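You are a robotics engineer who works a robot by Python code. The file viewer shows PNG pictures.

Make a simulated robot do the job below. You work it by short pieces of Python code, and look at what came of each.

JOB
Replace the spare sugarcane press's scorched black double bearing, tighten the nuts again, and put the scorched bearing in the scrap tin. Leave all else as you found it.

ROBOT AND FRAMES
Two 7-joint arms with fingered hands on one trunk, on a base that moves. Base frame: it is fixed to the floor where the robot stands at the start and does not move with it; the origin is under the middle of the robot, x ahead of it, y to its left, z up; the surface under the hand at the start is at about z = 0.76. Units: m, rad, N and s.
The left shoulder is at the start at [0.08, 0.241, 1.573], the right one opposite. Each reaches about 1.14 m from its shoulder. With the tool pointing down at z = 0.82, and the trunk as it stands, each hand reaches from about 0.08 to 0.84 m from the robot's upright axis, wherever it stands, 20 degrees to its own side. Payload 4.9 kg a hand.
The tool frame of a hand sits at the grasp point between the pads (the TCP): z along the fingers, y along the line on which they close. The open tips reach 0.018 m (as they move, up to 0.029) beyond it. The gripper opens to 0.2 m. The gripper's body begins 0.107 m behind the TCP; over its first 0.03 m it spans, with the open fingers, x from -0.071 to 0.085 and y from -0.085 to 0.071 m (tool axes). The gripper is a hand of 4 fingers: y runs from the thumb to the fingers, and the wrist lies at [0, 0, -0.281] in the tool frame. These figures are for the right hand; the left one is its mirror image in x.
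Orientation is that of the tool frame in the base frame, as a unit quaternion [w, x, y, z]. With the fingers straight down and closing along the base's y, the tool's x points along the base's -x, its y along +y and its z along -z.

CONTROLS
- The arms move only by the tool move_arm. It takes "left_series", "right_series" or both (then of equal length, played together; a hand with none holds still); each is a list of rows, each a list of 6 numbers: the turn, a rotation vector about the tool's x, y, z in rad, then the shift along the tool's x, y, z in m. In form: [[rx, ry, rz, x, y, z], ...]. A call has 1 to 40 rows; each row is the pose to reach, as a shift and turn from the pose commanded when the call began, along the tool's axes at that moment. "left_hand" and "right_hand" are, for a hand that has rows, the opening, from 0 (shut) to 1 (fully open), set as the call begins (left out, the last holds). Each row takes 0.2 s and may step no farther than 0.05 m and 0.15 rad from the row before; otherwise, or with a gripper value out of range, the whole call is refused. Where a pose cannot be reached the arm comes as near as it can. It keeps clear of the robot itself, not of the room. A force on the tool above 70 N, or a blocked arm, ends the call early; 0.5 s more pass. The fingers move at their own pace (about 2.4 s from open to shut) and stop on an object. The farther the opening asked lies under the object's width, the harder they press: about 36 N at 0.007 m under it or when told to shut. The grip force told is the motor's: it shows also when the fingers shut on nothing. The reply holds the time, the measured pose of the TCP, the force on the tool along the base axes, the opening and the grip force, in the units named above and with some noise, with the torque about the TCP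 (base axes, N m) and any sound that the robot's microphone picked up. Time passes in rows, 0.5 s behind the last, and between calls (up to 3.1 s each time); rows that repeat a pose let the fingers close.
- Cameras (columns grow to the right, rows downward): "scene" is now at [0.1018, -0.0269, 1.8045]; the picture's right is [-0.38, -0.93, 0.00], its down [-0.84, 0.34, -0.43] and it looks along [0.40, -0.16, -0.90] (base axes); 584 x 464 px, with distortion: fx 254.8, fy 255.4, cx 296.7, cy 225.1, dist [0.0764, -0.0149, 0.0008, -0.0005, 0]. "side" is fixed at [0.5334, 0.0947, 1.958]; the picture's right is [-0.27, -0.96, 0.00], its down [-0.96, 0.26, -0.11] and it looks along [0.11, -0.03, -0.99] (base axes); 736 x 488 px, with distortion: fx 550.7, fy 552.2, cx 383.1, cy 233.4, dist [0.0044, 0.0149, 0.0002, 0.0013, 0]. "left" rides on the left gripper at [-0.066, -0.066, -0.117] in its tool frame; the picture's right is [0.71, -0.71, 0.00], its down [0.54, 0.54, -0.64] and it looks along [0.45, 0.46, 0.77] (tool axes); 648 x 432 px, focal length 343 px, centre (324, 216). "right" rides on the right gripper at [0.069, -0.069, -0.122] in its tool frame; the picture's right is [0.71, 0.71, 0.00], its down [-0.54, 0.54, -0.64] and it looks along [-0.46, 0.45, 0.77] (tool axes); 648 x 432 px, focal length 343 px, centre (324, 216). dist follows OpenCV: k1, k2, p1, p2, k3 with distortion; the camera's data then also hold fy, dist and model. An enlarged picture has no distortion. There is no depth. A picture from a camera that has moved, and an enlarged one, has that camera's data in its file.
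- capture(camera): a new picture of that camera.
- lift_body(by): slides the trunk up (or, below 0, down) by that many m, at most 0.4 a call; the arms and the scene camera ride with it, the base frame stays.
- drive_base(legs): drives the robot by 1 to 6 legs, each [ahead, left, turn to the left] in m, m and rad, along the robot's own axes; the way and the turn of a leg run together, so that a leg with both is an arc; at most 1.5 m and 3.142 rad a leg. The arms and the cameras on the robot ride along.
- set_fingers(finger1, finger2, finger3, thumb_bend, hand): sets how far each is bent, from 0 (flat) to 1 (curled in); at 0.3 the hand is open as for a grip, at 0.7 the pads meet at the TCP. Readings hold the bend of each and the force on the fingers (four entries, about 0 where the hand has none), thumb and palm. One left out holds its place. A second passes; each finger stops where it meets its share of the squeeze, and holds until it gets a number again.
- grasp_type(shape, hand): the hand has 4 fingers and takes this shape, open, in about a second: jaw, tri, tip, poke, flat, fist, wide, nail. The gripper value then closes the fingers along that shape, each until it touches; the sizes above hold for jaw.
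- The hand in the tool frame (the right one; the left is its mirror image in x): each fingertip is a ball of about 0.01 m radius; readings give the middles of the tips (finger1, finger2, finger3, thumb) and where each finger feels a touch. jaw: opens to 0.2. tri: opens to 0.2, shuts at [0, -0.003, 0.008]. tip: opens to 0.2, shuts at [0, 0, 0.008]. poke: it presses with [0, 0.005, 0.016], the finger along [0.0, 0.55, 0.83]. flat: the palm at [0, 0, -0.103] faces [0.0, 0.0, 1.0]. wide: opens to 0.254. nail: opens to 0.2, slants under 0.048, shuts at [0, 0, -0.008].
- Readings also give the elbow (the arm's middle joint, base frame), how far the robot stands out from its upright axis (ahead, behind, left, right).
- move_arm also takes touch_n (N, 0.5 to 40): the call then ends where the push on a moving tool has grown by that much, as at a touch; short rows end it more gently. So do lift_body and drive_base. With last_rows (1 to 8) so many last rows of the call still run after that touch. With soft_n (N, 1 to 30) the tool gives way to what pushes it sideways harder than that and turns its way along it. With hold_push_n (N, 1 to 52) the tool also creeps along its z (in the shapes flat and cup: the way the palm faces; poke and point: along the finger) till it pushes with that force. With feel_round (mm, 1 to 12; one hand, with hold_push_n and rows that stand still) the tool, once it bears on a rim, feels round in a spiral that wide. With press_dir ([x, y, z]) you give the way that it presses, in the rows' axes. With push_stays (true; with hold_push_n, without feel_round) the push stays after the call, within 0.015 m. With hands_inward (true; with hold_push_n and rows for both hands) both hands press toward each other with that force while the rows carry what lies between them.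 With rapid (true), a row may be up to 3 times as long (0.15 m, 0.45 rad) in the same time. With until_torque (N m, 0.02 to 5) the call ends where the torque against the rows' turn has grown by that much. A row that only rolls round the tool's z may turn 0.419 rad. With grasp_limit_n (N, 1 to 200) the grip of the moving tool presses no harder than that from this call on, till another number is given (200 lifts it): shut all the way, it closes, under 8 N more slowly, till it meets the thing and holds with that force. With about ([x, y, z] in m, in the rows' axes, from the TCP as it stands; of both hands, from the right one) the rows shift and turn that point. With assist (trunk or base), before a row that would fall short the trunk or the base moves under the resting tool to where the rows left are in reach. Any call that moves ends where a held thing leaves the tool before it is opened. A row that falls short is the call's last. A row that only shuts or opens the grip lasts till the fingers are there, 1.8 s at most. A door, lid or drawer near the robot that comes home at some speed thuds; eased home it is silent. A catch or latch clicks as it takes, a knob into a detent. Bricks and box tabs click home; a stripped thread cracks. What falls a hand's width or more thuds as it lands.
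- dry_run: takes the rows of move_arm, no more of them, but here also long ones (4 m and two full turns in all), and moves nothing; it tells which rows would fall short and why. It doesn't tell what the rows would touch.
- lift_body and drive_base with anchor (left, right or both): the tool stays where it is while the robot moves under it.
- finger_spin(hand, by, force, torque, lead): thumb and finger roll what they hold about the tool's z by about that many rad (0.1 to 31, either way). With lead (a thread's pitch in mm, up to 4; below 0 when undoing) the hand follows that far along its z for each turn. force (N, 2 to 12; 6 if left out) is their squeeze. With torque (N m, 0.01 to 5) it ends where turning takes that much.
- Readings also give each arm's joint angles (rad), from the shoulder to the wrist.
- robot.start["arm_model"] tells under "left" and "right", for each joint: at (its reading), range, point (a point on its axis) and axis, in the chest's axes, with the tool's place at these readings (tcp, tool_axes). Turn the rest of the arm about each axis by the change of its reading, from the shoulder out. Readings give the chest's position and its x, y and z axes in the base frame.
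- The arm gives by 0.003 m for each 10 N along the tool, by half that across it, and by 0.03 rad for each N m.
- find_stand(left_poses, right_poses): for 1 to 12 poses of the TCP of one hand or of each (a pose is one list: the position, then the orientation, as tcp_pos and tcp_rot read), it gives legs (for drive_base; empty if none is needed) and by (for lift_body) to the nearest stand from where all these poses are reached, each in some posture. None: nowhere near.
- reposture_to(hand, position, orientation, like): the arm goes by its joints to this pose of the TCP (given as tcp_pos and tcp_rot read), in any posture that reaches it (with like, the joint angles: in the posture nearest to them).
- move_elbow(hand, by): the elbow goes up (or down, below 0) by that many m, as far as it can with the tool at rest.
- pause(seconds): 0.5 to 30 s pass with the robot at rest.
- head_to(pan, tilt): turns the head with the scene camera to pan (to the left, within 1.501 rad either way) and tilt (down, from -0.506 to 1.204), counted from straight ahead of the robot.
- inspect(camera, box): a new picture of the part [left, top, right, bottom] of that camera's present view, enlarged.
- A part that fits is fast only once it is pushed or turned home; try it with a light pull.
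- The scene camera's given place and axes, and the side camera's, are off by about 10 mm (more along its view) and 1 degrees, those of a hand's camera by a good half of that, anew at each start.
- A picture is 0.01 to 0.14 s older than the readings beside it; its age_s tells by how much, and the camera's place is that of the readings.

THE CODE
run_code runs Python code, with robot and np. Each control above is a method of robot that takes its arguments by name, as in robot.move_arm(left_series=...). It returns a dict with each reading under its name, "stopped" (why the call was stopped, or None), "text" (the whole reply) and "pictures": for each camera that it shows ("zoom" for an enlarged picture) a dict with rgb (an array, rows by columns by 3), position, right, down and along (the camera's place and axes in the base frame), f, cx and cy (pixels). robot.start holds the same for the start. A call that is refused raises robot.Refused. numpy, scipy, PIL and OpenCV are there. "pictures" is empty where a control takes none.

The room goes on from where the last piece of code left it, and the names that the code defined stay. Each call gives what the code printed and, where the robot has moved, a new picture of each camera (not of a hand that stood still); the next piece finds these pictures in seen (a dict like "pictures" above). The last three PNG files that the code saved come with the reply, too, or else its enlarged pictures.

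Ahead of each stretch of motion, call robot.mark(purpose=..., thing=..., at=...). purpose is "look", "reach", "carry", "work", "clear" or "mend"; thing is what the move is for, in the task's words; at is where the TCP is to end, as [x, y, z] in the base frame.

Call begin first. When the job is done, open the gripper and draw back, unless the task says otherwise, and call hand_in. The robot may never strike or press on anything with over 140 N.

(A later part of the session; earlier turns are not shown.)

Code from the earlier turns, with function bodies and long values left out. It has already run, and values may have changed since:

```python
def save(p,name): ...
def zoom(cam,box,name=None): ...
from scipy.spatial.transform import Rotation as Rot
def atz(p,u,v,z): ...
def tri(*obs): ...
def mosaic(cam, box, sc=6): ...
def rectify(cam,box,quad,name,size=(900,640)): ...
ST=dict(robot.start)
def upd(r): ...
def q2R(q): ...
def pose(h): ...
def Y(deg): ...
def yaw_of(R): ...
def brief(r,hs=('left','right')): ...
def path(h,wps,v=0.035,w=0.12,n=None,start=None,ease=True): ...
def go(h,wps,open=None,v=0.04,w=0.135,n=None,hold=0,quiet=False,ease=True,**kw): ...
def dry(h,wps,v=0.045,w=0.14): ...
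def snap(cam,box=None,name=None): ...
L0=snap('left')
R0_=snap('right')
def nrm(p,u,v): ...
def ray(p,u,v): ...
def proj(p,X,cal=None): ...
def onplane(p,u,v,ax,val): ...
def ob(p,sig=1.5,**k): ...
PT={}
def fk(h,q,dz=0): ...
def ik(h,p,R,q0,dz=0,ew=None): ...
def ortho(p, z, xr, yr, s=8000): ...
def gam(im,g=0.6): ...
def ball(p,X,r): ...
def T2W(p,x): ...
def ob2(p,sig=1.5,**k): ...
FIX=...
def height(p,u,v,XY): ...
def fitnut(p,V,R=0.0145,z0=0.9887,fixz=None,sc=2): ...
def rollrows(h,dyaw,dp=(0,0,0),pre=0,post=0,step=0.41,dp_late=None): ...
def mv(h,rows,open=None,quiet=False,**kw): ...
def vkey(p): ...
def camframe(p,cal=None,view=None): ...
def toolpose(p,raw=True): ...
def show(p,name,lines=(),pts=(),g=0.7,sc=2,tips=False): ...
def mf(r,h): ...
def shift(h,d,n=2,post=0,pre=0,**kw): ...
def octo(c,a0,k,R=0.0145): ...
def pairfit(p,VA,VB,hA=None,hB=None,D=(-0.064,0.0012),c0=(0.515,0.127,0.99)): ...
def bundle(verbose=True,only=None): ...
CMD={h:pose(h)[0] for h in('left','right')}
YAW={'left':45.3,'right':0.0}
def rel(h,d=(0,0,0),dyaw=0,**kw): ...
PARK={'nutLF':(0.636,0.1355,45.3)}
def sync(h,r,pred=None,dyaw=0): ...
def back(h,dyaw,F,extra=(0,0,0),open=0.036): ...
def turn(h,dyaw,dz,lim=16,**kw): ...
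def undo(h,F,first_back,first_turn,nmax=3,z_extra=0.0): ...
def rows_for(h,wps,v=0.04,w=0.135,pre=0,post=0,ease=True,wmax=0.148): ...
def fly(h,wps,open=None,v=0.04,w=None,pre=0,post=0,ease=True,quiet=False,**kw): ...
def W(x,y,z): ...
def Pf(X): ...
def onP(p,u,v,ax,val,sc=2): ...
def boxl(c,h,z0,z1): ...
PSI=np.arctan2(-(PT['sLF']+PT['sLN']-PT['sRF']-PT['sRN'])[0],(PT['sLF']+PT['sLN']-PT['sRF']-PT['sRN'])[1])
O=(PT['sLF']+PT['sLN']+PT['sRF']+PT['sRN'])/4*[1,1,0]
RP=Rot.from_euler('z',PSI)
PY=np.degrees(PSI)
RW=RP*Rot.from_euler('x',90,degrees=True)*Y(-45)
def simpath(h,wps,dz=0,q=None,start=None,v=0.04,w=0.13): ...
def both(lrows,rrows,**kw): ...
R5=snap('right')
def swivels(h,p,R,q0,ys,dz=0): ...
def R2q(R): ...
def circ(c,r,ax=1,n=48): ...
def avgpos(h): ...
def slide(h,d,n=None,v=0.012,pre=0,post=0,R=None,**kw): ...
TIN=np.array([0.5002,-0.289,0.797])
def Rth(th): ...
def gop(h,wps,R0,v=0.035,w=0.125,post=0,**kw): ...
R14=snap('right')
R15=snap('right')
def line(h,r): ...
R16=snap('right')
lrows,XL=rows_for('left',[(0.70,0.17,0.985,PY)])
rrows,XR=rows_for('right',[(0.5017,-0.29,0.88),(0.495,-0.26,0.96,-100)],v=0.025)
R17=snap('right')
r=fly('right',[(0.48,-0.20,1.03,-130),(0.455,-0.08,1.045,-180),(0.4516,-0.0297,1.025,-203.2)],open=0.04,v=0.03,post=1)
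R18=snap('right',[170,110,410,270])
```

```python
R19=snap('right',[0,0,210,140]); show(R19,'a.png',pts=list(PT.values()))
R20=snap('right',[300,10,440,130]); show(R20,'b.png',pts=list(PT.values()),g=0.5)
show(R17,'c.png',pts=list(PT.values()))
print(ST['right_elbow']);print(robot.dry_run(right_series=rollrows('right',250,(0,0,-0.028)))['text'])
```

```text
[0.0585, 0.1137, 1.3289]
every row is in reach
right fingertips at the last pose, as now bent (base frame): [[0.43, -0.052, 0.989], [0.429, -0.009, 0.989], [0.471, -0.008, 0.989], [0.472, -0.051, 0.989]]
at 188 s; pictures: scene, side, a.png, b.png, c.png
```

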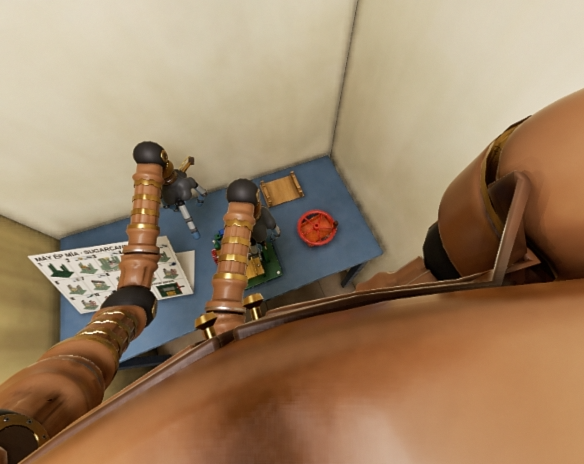

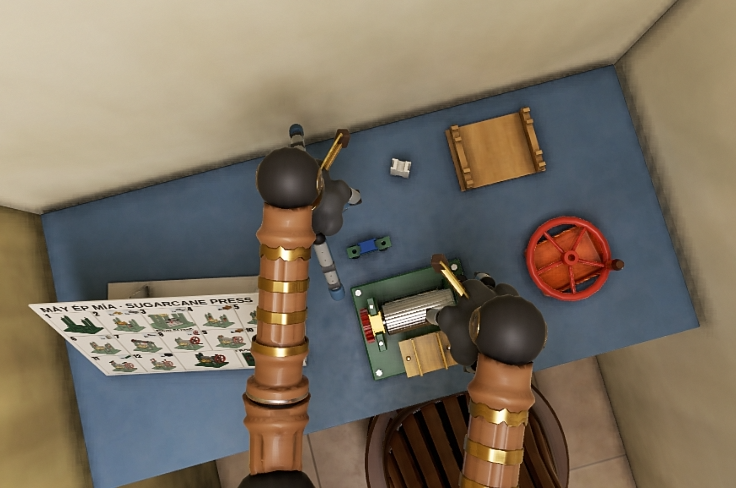

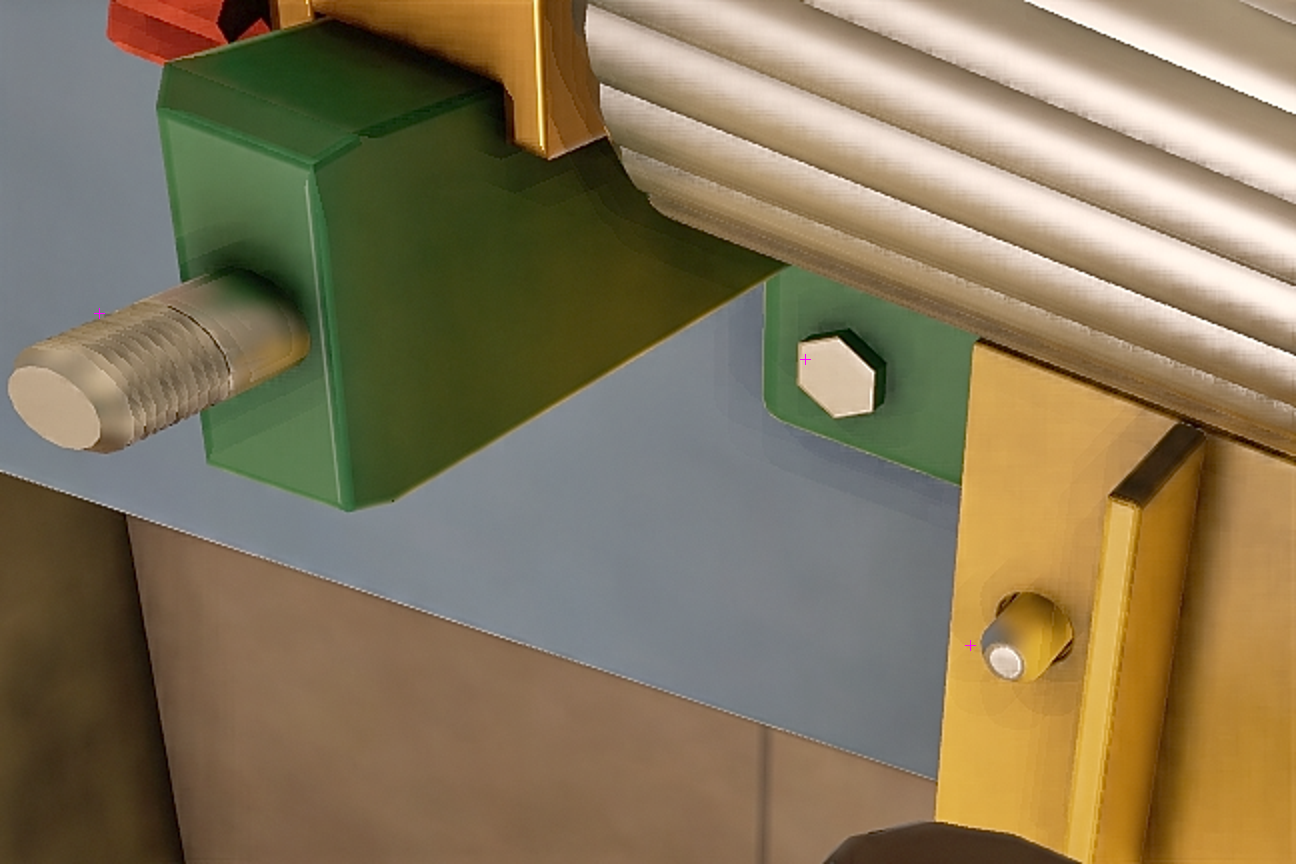

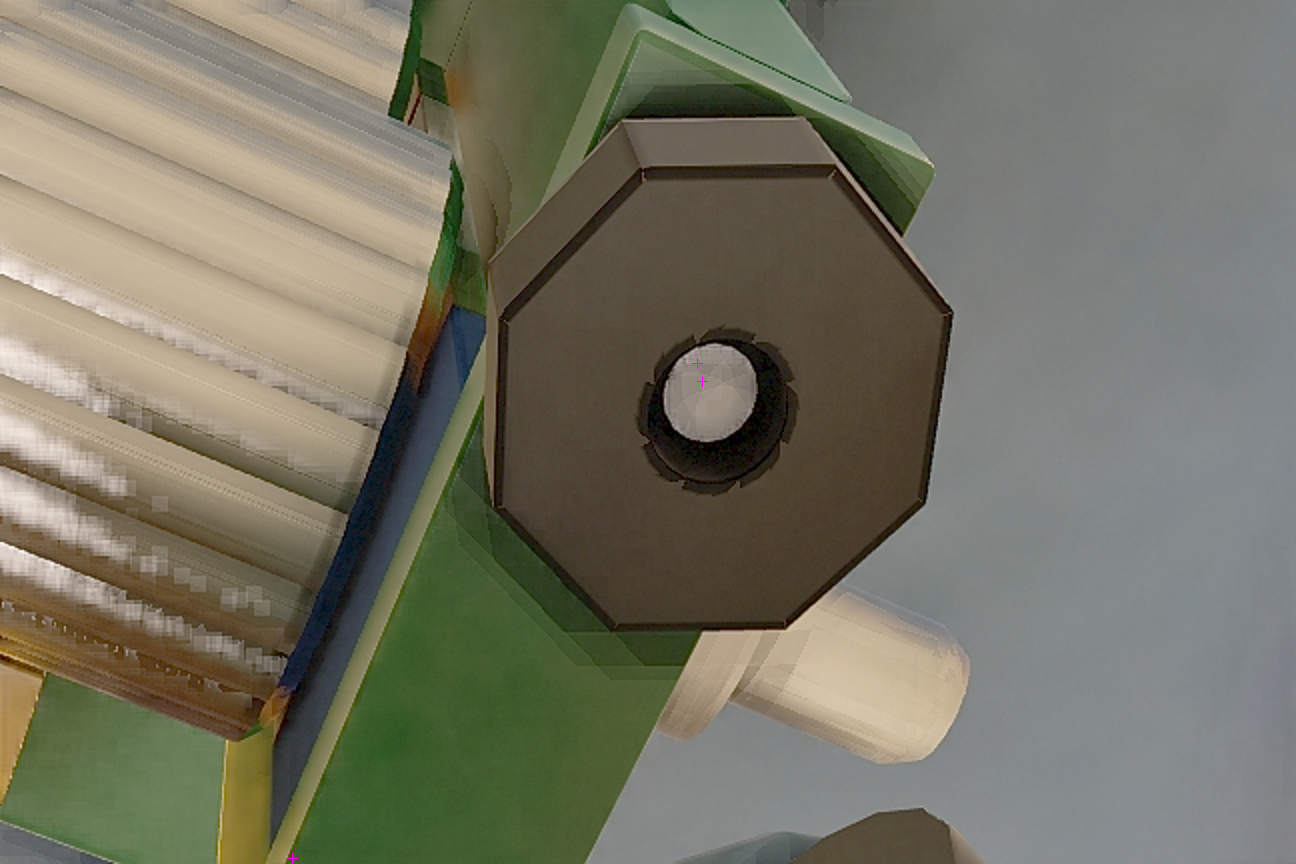

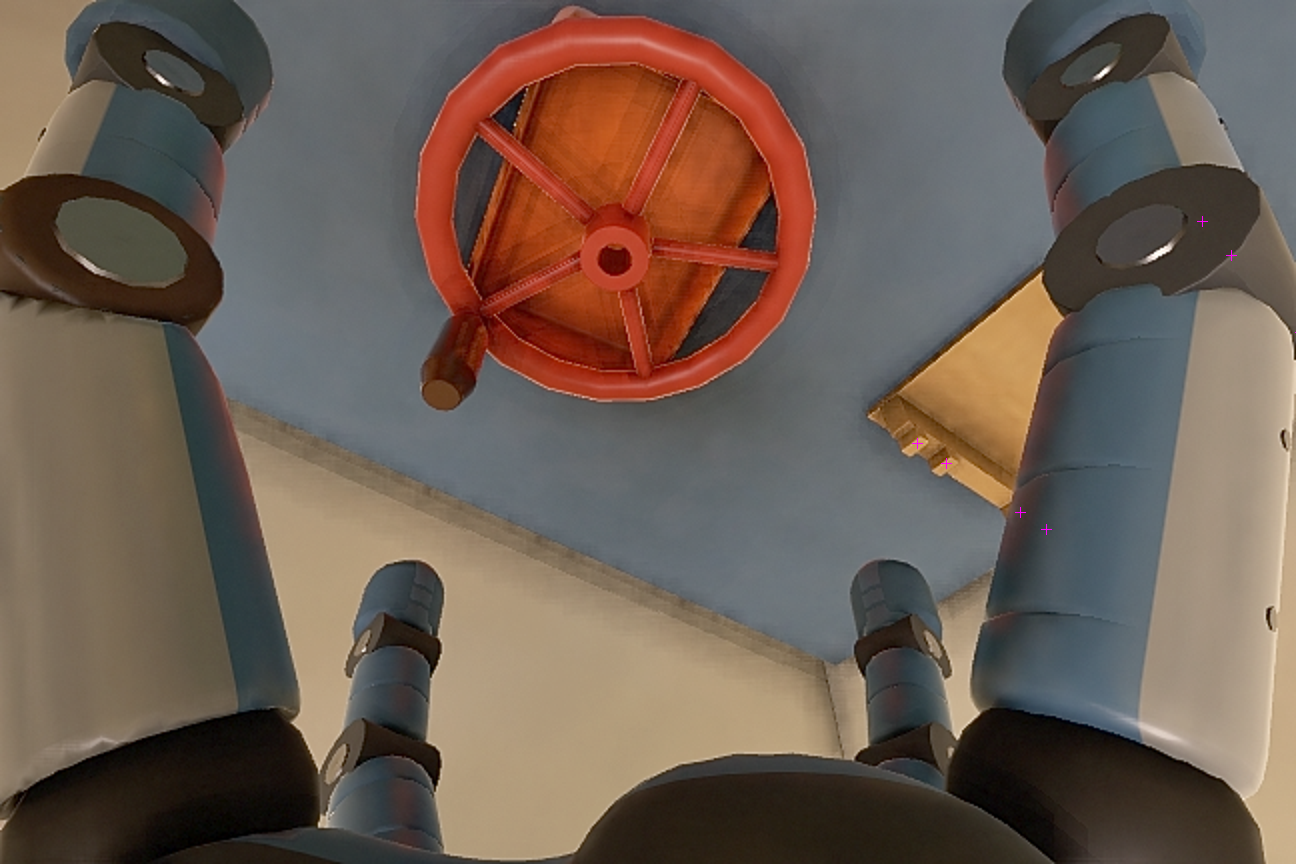

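```python
ob2(R19,2,sLN=(54,408),bLN=(836,377),pL=(1004,660));ob2(R20,2,nRF=(718,411),sRF=(710,392));ob2(R18,1.5,nRN=(843,361))
ob2(R5,1,bRF=(818,19),bLF=(978,171),k5=(347,55),k6=(329,100),k7=(285,208),k8=(271,240),k1=(589,193),k2=(569,225),k4=(502,326))
FIX[:]=[f for f in FIX if f[0]['cam']=='left']
# the right camera sees its own fingers as the mirror image of the left
for t in [(0,0.11,0.008),(0.11,0,0.008),(0,0.03,0.008),(0.03,0,0.008),(0,-0.03,0.008),(-0.03,0,0.008)]:
    o,M=camframe(L0,None,{});d=(T2W(L0,t)-o)@M;u,v=d[:2]/d[2]*L0['f']+[324,216]
    FIX.append((R0_,648-u,v-0.8,T2W(R0_,np.array(t)*[-1,1,1]),1.5))
bundle(only=('s','n','k'))
r=upd(robot.move_elbow(hand='right',by=-0.17));sync('right',r);line('right',r);print(ST['right_joint angles'],ST['right_elbow'])
```

```text
side [ 0.0009  0.0077  0.0158  0.0016 -0.0056  0.0037] +- [0.0024 0.0024 0.0025 0.0022 0.0023 0.0028]
scene [ 0.0044  0.0043 -0.0173 -0.0067 -0.0045  0.0008] +- [0.0031 0.0027 0.0029 0.0023 0.0027 0.0029]
left [-0.0028 -0.0029 -0.0199 -0.0048  0.0043 -0.0058] +- [0.0005 0.0006 0.0008 0.0019 0.0022 0.0023]
right [ 0.0025 -0.0005 -0.0111  0.0024 -0.0039  0.0053] +- [0.0006 0.0006 0.0009 0.0023 0.0024 0.0025]
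k1 [ 0.7086 -0.1373  0.8012] +- [0.0011 0.001  0.0022]
k2 [ 0.7338 -0.1382  0.8028] +- [0.0012 0.001  0.0023]
k3 [ 0.8038 -0.1395  0.8014] +- [0.0014 0.0012 0.0026]
k4 [ 0.8295 -0.1402  0.8019] +- [0.0015 0.0012 0.0025]
k5 [ 0.7044 -0.2945  0.8018] +- [0.0013 0.0011 0.0029]
k6 [ 0.7304 -0.2953  0.8015] +- [0.0014 0.0011 0.0029]
k7 [ 0.7994 -0.2968  0.8037] +- [0.0021 0.0012 0.0043]
k8 [ 0.826  -0.2972  0.8014] +- [0.0018 0.0012 0.0031]
nLN [0.4527 0.1258 0.9949] +- [0.0005 0.0005 0.0007]
nRF [ 0.5144 -0.0317  0.9949] +- [0.0005 0.0006 0.0007]
nRN [ 0.4511 -0.0308  0.9948] +- [0.0006 0.0007 0.0007]
sLF [0.5165 0.1252 0.9913] +- [0.0004 0.0004 0.0007]
sLN [0.4527 0.1258 0.9914] +- [0.0005 0.0005 0.0007]
sRF [ 0.5145 -0.0317  0.9913] +- [0.0005 0.0006 0.0007]
sRN [ 0.4511 -0.0308  0.9913] +- [0.0006 0.0007 0.0008]
  res pR left 5 [2.3 7.1]
fix res [ 1.2 -0.6 -0.4  0.8  2.  -1.7 -1.2 -1.3  0.   0.3  0.2  0.3  0.2  0.1  0.3  0.   0.5 -0.1  0.2 -0.1] axis [ 0.6  1.2  0.8  0.2  0.9  0.4 -0.5  0.2]
t 190.6 right [ 0.4504 -0.0301  1.0256] yaw -203.3 F [-0.3 -0.5  0.3] T [-0.01, 0.0, 0.0] w 0.0398 ff [0.1, 0.0, 0.1, 0.1, 0.0, 0.0] | cmd [ 0.4506 -0.0292  1.0256] el y -0.12 
[1.098, -0.258, -1.443, 2.059, -0.286, -2.007, 2.196] [0.0663, -0.124, 1.1664]
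at 191 s; pictures: scene, side
```

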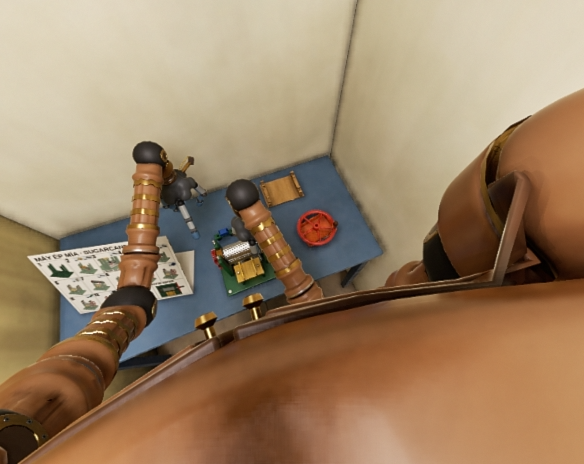

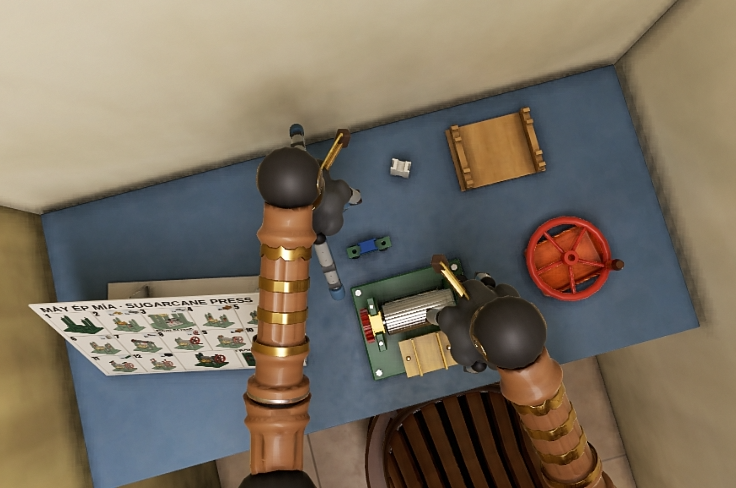

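```python
r=fly('right',[(0.4511,-0.0308,1.01),(0.4511,-0.0308,0.9978)],v=0.012);assert r['stopped'] is None
p=snap('right',[263,150,373,285]); show(p,'a.png',g=0.55,sc=1);print(ST['right_joint angles'])
robot.mark(purpose='work',thing='near right nut',at=[0.4511,-0.0308,1.003])
r=turn('right',285,0.002,lim=30);F=mf(r,'right')
p=snap('right',[263,150,373,285]); show(p,'b.png',g=0.55,sc=1);print(ST['right_joint angles'])
```

```text
t 191.7 right [ 0.4513 -0.0321  0.9962] yaw -203.3 F [ 0.3 -0.4  0.1] T [0.01, 0.0, 0.01] w 0.0398 ff [0.0, 0.0, 0.0, 0.0, 0.0, 0.0] | cmd [ 0.4511 -0.0316  0.9972] el y -0.13 
[1.026, -0.264, -1.346, 2.012, -0.276, -1.936, 2.189]
t 196.2 right [ 0.4506 -0.0337  0.9984] yaw 81.7 F [-2.6  0.6 -3.6] T [-0.01, 0.04, -0.04] w 0.0236 ff [25.5, 28.4, 26.2, 0.0, 26.0, 0.0] | cmd [ 0.4511 -0.0318  0.9993] el y -0.22 
[0.349, -0.047, -0.84, 2.011, -0.04, -1.983, -2.525]
at 196 s; pictures: scene, right, side, a.png, b.png
```

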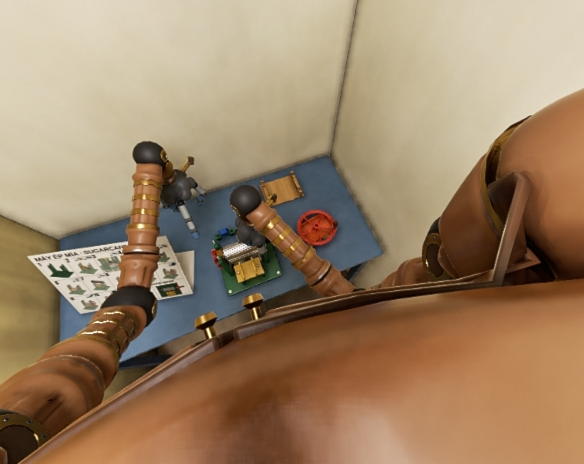

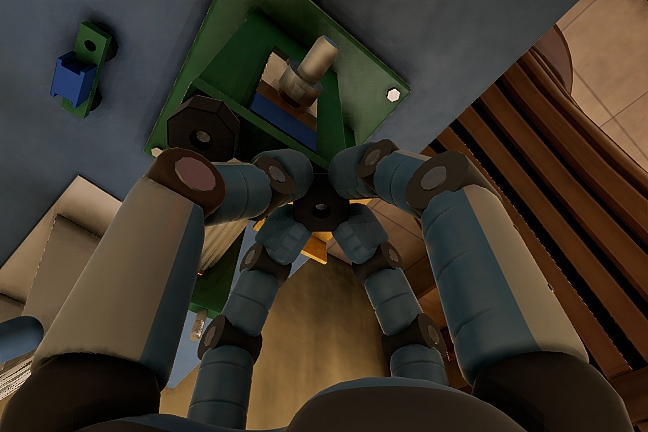

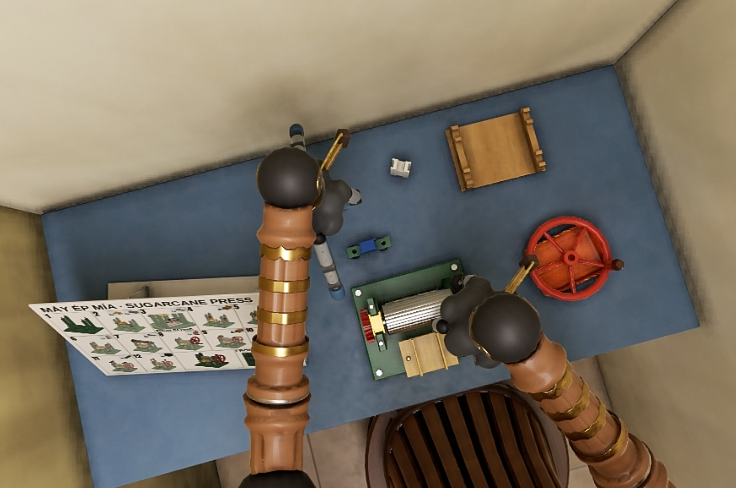

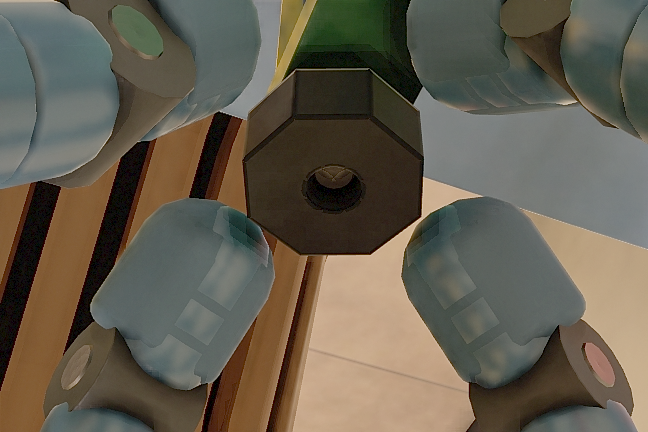

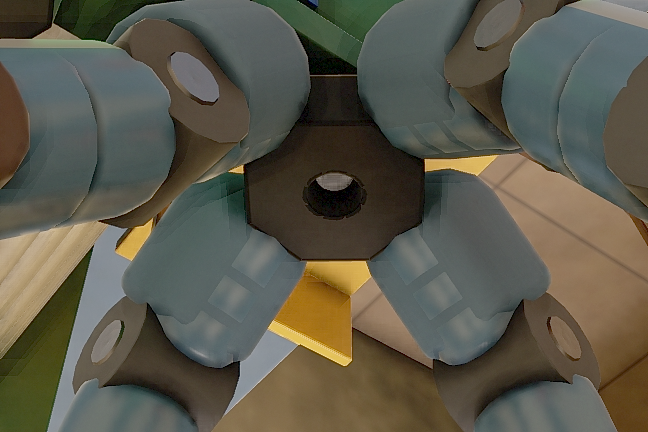

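```python
R21=snap('right')
def undo(h,F,strokes,z_extra=0.0):
    for i,(b,t) in enumerate(strokes):
        r=back(h,b,F,extra=(0,0,z_extra if i==0 else -0.0004));assert r['stopped'] is None
        r=turn(h,t,0.0026);F=mf(r,h);assert r['stopped'] is None
        p=snap(h,[285,150,395,285] if h=='left' else [263,150,373,285]); show(p,'a.png',g=0.55,sc=1)
        if np.linalg.norm(F-[0,0,-0.3])<0.7: print('free');break
    return F
F=undo('right',F,[(-270,288),(-315,315),(-315,315)]);print(ST['right_joint angles'])
```

```text
t 204.9 right [ 0.4504 -0.0319  0.999 ] yaw 99.7 F [-1.8  3.7 -3.8] T [0.02, 0.03, -0.04] w 0.025 ff [13.5, 15.6, 14.4, 0.1, 13.9, 0.1] | cmd [ 0.4505 -0.0319  1.0007] el y -0.22 
t 214.3 right [ 0.4496 -0.032   0.9999] yaw 99.7 F [-1.7  0.5 -6.5] T [0.0, 0.05, -0.02] w 0.0249 ff [14.7, 14.2, 14.5, 0.1, 12.4, 0.1] | cmd [ 0.4503 -0.0313  1.0013] el y -0.22 
t 224.3 right [ 0.45  -0.032  1.001] yaw 99.7 F [1.1 1.5 0. ] T [0.04, -0.01, 0.0] w 0.0238 ff [14.9, 13.6, 13.5, 0.0, 15.2, 0.0] | cmd [ 0.4503 -0.0312  1.0009] el y -0.22 
[-0.11, -0.035, -0.396, 2.023, -0.012, -1.99, -2.813]
at 224 s; pictures: scene, right, side, a.png
```

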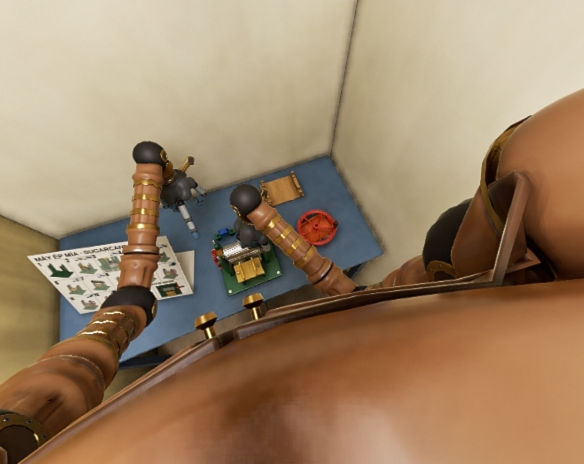

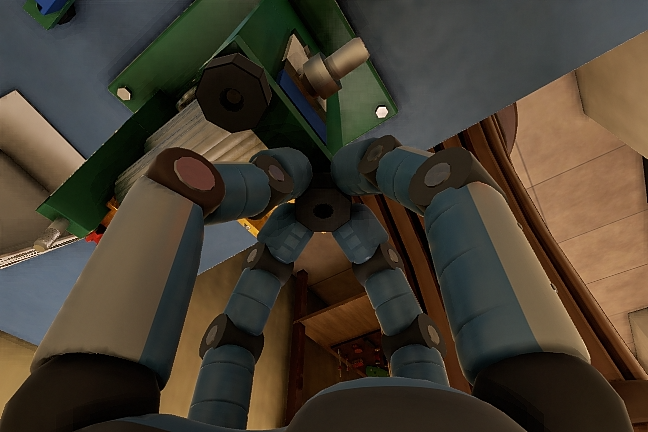

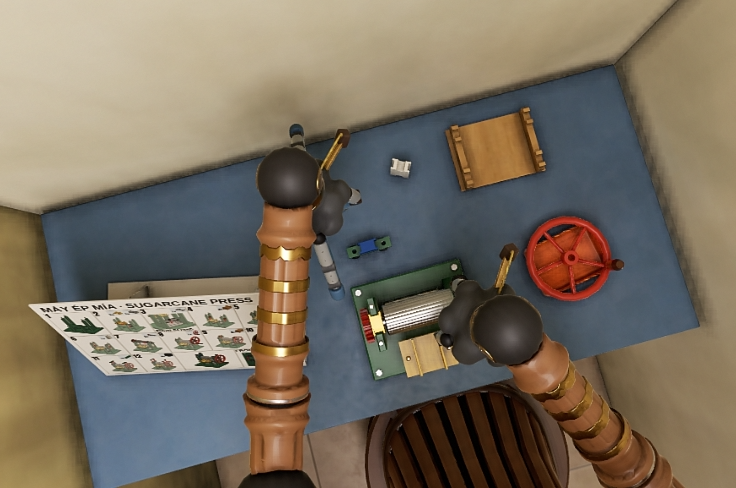

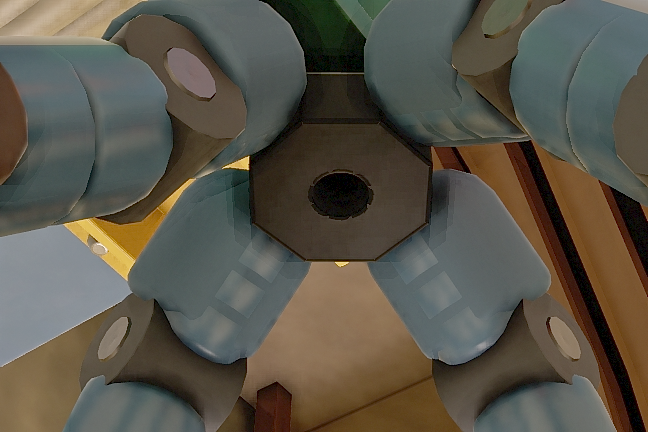

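```python
robot.mark(purpose='carry',thing='near right nut',at=[0.636,-0.1605,0.78])
r=upd(robot.lift_body(by=0.035,touch_n=6));sync('right',r);sync('left',r);line('right',r)
assert r['stopped'] is None and abs(r['right_force'][2])<2
r=fly('right',[(0.50,-0.075,1.03,90),(0.60,-0.145,0.98,68),(0.636,-0.1605,0.88,55),(0.636,-0.1605,0.79,55)],v=0.04);assert r['stopped'] is None
r=rel('right',(0,0,-0.016),v=0.004,ease=False,touch_n=2.5)
p=snap('right',[263,150,373,285]); show(p,'a.png',g=0.55,sc=1);print(ST['right_joint angles'])
```

```text
t 227.0 right [ 0.4496 -0.0315  1.0364] yaw 99.7 F [-0.1  0.1  0.2] T [0.01, -0.02, -0.01] w 0.0238 ff [15.7, 14.3, 13.1, 0.1, 14.4, 0.0] | cmd [ 0.4497 -0.0315  1.0369] el y -0.22 
t 230.3 right [ 0.6375 -0.1603  0.7944] yaw 55.0 F [0.4 0.2 0.2] T [-0.01, -0.02, 0.01] w 0.0234 ff [15.5, 13.7, 13.9, 0.0, 14.5, 0.0] | cmd [ 0.6373 -0.1597  0.7931] el y -0.23 
t 231.7 right [ 0.6376 -0.1612  0.7785] yaw 55.1 F [ 0.2 -0.2  1.2] T [-0.04, -0.02, -0.01] w 0.0235 ff [16.0, 14.3, 14.8, 0.0, 14.3, 0.0] | cmd [ 0.6376 -0.1604  0.7788] el y -0.23 STOP stopped in row 4 (right hand): the force on the tool changed by as much as was asked; the 
[-0.003, 0.316, -0.218, 0.965, 0.073, -1.272, -2.342]
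at 232 s; pictures: scene, right, left, side, a.png
```

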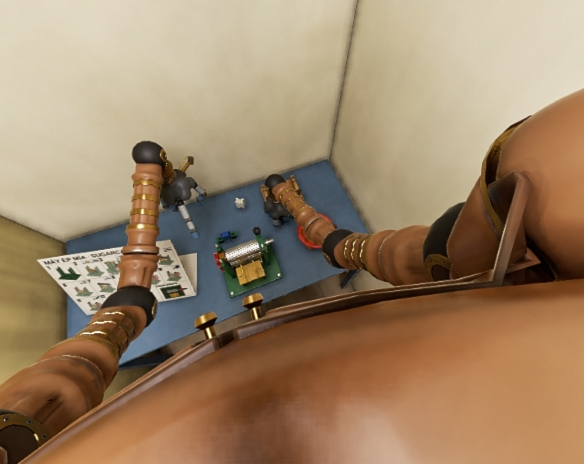

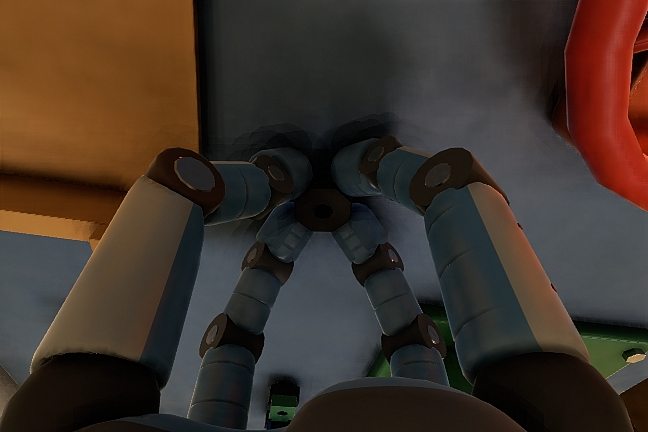

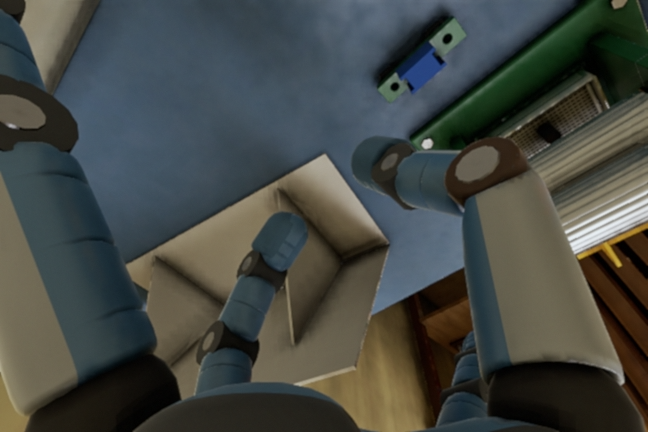

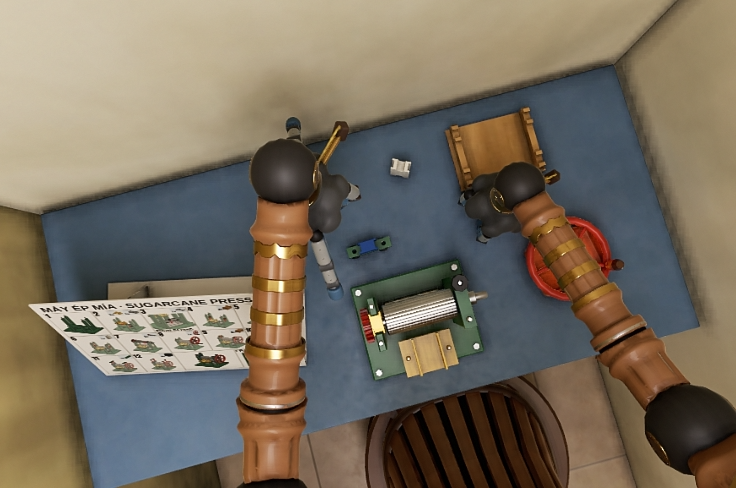

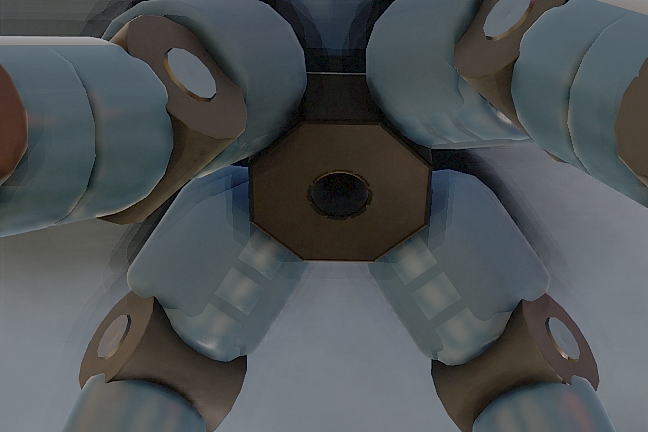

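```python
PARK['nutRN']=(0.6376,-0.1606,55.1)
robot.mark(purpose='clear',thing='near right nut',at=[0.636,-0.16,0.83])
r=rel('right',(0,0,0.001),open=0.04,post=1,quiet=True)
robot.mark(purpose='reach',thing='far right nut',at=[0.5145,-0.0317,0.998])
r=fly('right',[(0.6376,-0.16,0.83,50),(0.625,-0.145,0.95,-30),(0.57,-0.09,1.03,-120),(0.5145,-0.0317,1.02,-203.2)],w=0.33,rapid=True,post=1);assert r['stopped'] is None
R22=snap('right',[170,110,410,270]); show(R22,'b.png',pts=list(PT.values()),tips=True,sc=1);print(ST['right_joint angles'])
r=fly('right',[(0.5143,-0.0317,1.008),(0.5143,-0.0317,0.998)],v=0.012);assert r['stopped'] is None
p=snap('right',[263,150,373,285]); show(p,'a.png',g=0.55,sc=1)
```

```text
t 236.7 right [ 0.5143 -0.0322  1.0182] yaw -203.2 F [ 0.   0.8 -0.5] T [-0.01, -0.02, 0.02] w 0.0408 ff [0.0, 0.0, 0.1, 0.0, 0.0, 0.0] | cmd [ 0.5146 -0.0312  1.0189] el y -0.20 
[-0.522, 0.082, 0.075, 1.855, -0.009, -1.936, 2.421]
t 237.6 right [ 0.5143 -0.0336  0.9998] yaw -203.2 F [ 0.4  0.3 -0.6] T [-0.03, 0.05, 0.01] w 0.0408 ff [0.0, 0.1, 0.1, 0.0, 0.0, 0.1] | cmd [ 0.5144 -0.0326  0.9985] el y -0.21
at 238 s; pictures: scene, right, side, b.png, a.png
```

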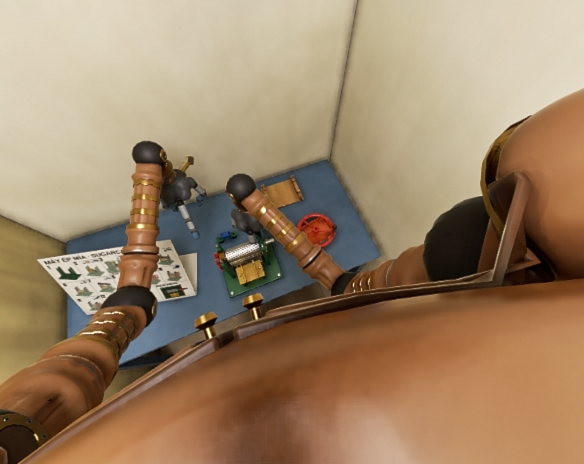

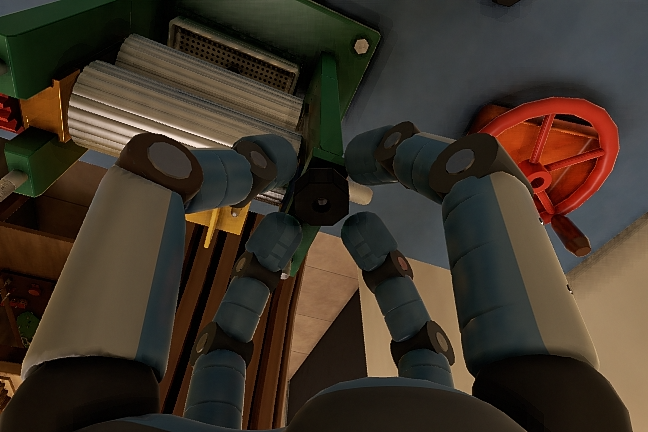

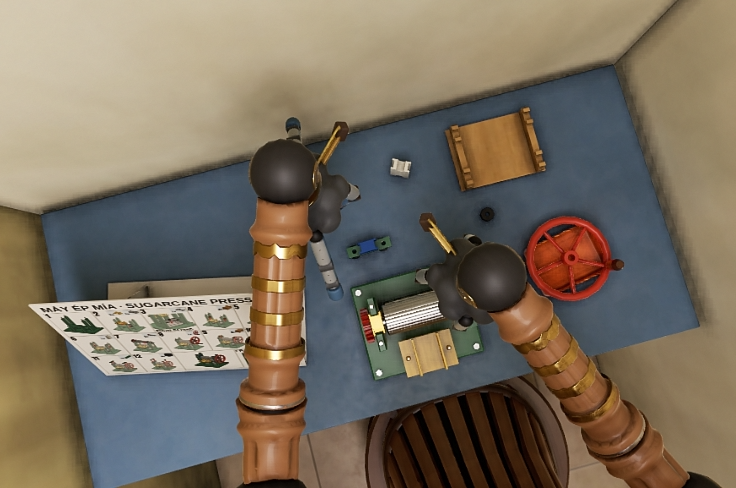

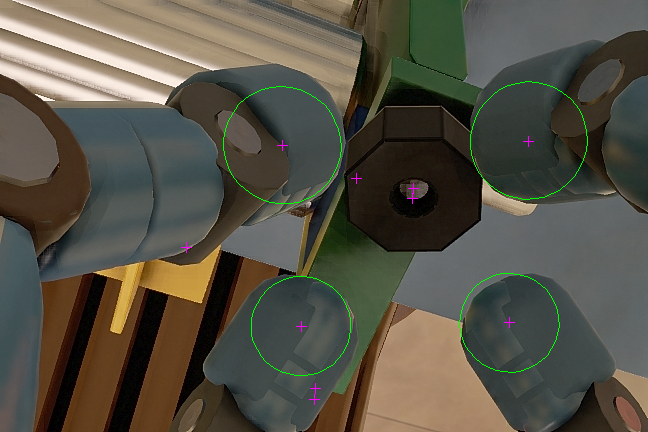

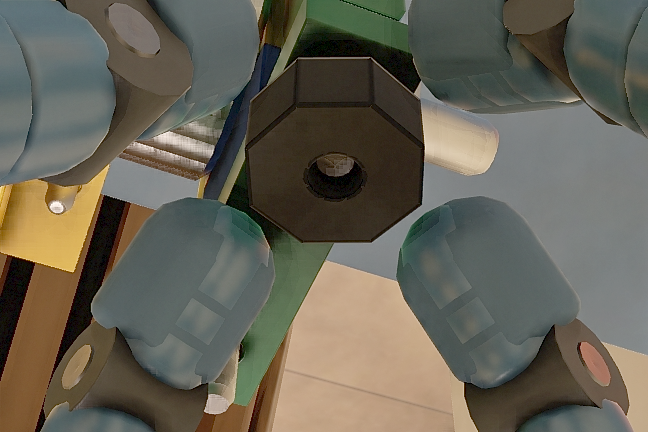

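```python
r=rel('right',(0,0.0005,-0.002),quiet=True)
robot.mark(purpose='work',thing='far right nut',at=[0.5143,-0.0317,1.002])
r=turn('right',295,0.002,lim=30);F=mf(r,'right');assert r['stopped'] is None
p=snap('right',[263,150,373,285]); show(p,'b.png',g=0.55,sc=1)
F=undo('right',F,[(-315,315),(-315,315),(-270,270)],z_extra=0.0005);print(ST['right_joint angles'])
```

```text
t 242.8 right [ 0.5157 -0.0325  0.9985] yaw 91.9 F [ 2.8 -2.1 -3.2] T [-0.06, 0.01, -0.04] w 0.0239 ff [29.0, 27.6, 26.8, 0.1, 28.1, 0.0] | cmd [ 0.5145 -0.0317  0.9989] el y -0.22 
t 253.3 right [ 0.5145 -0.0316  0.9994] yaw 91.6 F [ 1.9  0.8 -6. ] T [-0.02, -0.02, -0.01] w 0.0229 ff [15.5, 14.1, 12.8, 0.0, 14.2, 0.0] | cmd [ 0.5147 -0.0313  1.0007] el y -0.22 
t 262.9 right [ 0.5148 -0.0315  0.9993] yaw 91.7 F [ 3.1 -0.4 -3.2] T [-0.02, -0.03, -0.02] w 0.0243 ff [15.4, 13.0, 13.3, 0.0, 15.2, 0.1] | cmd [ 0.5144 -0.0312  1.0007] el y -0.21 
t 271.8 right [ 0.5154 -0.0334  1.002 ] yaw 91.7 F [-2.5 -1.9 -0.1] T [-0.05, 0.06, 0.01] w 0.0229 ff [16.8, 17.2, 15.5, 0.0, 13.7, 0.1] | cmd [ 0.5149 -0.0315  1.0018] el y -0.22 
[-0.15, 0.077, -0.319, 1.822, 0.026, -1.892, -2.698]
at 272 s; pictures: scene, right, side, b.png, a.png
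```

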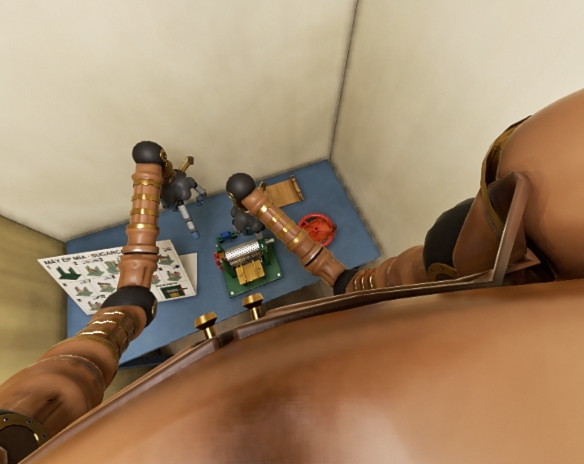

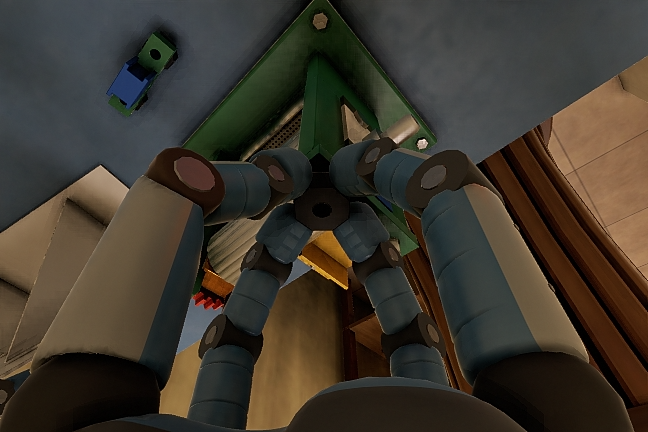

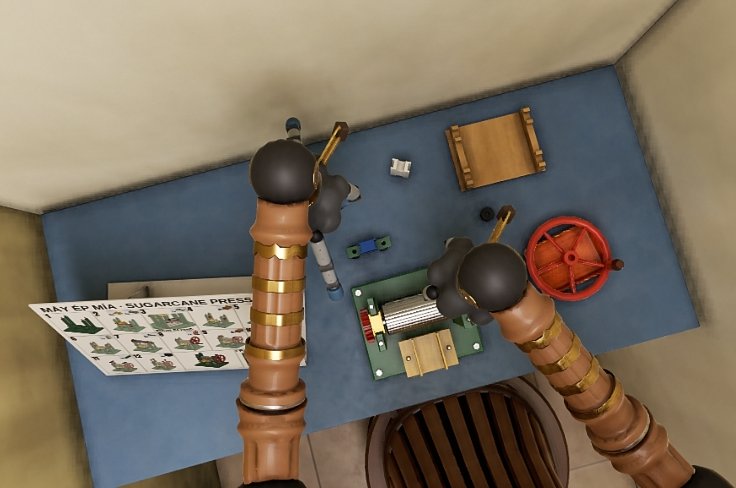

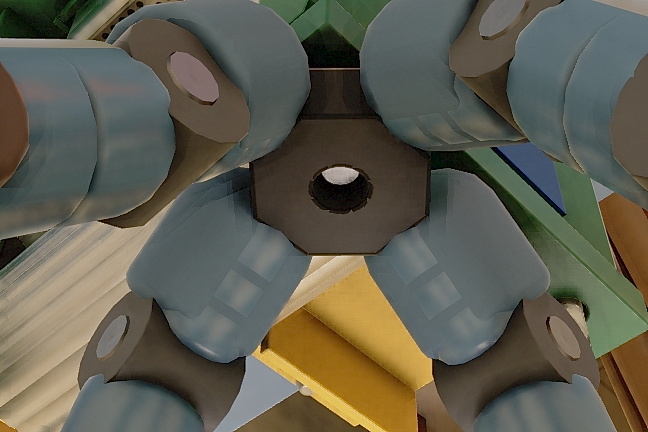

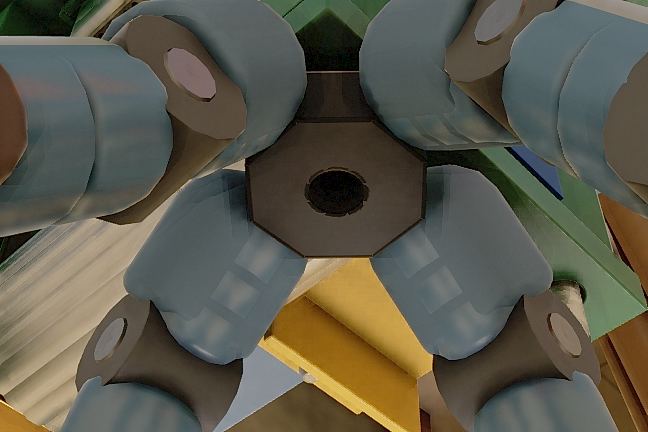

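```python
robot.mark(purpose='carry',thing='far right nut',at=[0.6376,-0.0985,0.78])
r=rel('right',(-0.0003,-0.0003,0.015),v=0.005,ease=False,touch_n=6)
assert r['stopped'] is None and abs(r['right_force'][2])<2
r=fly('right',[(0.55,-0.05,1.02,82),(0.62,-0.09,0.97,65),(0.637,-0.0985,0.88,55),(0.637,-0.0985,0.79,55)],v=0.04);assert r['stopped'] is None
r=rel('right',(0,0,-0.018),v=0.004,ease=False,touch_n=2.5)
R23=snap('right');p=snap('right',[263,150,373,285]); show(p,'a.png',g=0.55,sc=1)
```

```text
t 273.1 right [ 0.514  -0.0326  1.0163] yaw 91.7 F [ 0.1 -0.1 -0.5] T [0.02, -0.01, -0.02] w 0.023 ff [16.3, 16.4, 15.9, 0.0, 14.2, 0.0] | cmd [ 0.5144 -0.032   1.0165] el y -0.22 
t 275.6 right [ 0.6387 -0.099   0.7904] yaw 55.0 F [ 0.4 -0.6 -0.5] T [-0.02, -0.01, 0.01] w 0.023 ff [15.9, 16.2, 15.6, 0.1, 14.3, 0.0] | cmd [ 0.6387 -0.0976  0.7909] el y -0.21 
t 277.1 right [ 0.6365 -0.0992  0.7798] yaw 54.9 F [-0.3  0.1  1.5] T [0.03, 0.0, -0.01] w 0.023 ff [16.7, 16.5, 15.9, 0.0, 14.0, 0.0] | cmd [ 0.6375 -0.0989  0.7792] el y -0.21 STOP stopped in row 5 (right hand): the force on the tool changed by as much as was asked; the
at 277 s; pictures: scene, right, side, a.png
```

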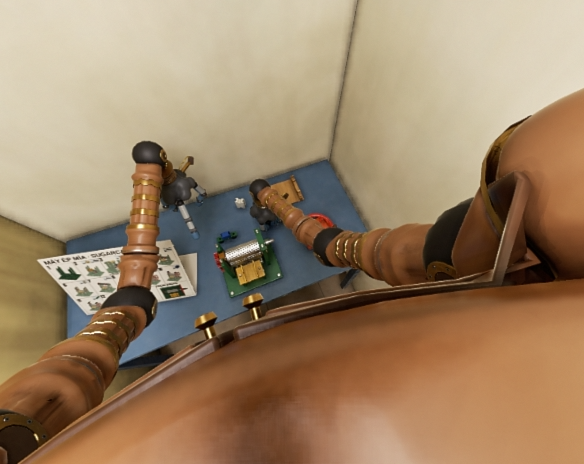

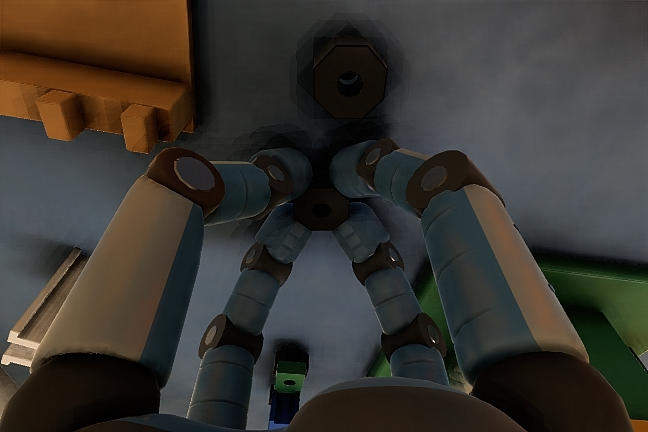

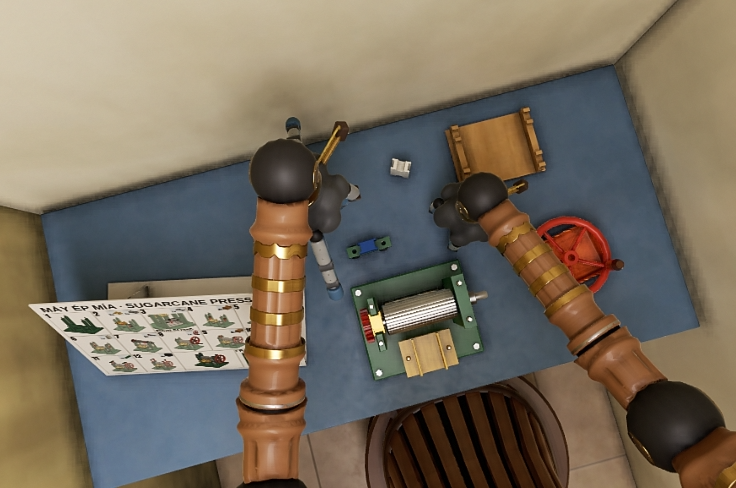

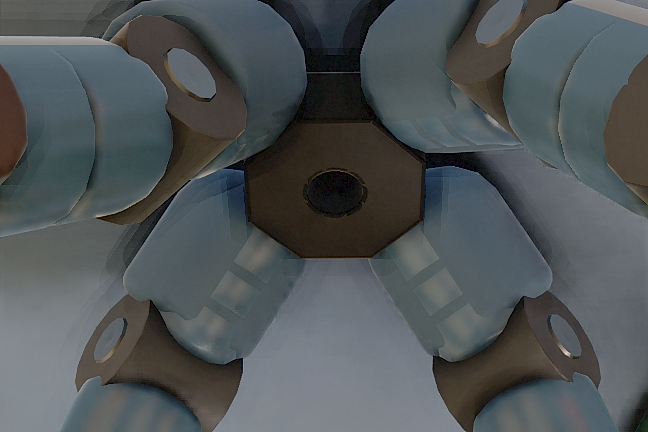

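```python
def setframe():
    global PSI,O,RP,PY,HY
    d=PT['sLF']+PT['sLN']-PT['sRF']-PT['sRN'];PSI=np.arctan2(-d[0],d[1]);O=(PT['sLF']+PT['sLN']+PT['sRF']+PT['sRN'])/4*[1,1,0];RP=Rot.from_euler('z',PSI);PY=np.degrees(PSI);HY=np.hypot(d[0],d[1])/4;print(PY,O,HY)
setframe()
PARK['nutRF']=(0.6373,-0.099,54.9)
robot.mark(purpose='clear',thing='far right nut',at=[0.637,-0.099,0.85])
r=rel('right',(0,0,0.001),open=0.04,post=1,quiet=True)
robot.mark(purpose='reach',thing='right cap',at=list(W(0,-HY,0.982)))
r=fly('right',[(0.637,-0.099,0.84,53),(0.625,-0.09,0.97,24),(0.565,-0.06,1.035,PY)],v=0.043);assert r['stopped'] is None
upd(robot.grasp_type(shape='tip',hand='right'))
r=fly('right',[np.r_[W(0.015,-HY,1.028)],np.r_[W(0,-HY,1.008)]],open=0.042,v=0.014,post=2)
R24=snap('right',[188,110,428,270]); show(R24,'a.png',pts=list(PT.values()),tips=True,lines=boxl((0,-HY),(0.046,0.011),0.969,0.977));print(ST['right_fingertips'])
```

```text
-0.6527620050666301 [0.4837 0.0471 0.    ] 0.07839892458623623
t 280.7 right [ 0.5647 -0.0587  1.035 ] yaw -0.7 F [-0.9 -0.6 -0.3] T [0.0, -0.01, 0.0] w 0.0412 ff [0.1, 0.0, 0.0, 0.0, 0.0, 0.1] | cmd [ 0.5651 -0.0585  1.035 ] el y -0.21 
t 284.1 right [ 0.4818 -0.0322  1.0114] yaw -0.7 F [ 0.   0.2 -0.2] T [0.02, -0.05, 0.01] w 0.0524 ff [0.1, 0.0, 0.0, 0.1, 0.1, 0.0] | cmd [ 0.4825 -0.0323  1.0101] el y -0.22 
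[[0.1414, -0.0011, -0.009], [0.0002, 0.0337, 0.0094], [-0.1456, 0.0, -0.0126], [-0.0004, -0.0401, 0.0082]]
at 284 s; pictures: scene, right, side, a.png
```

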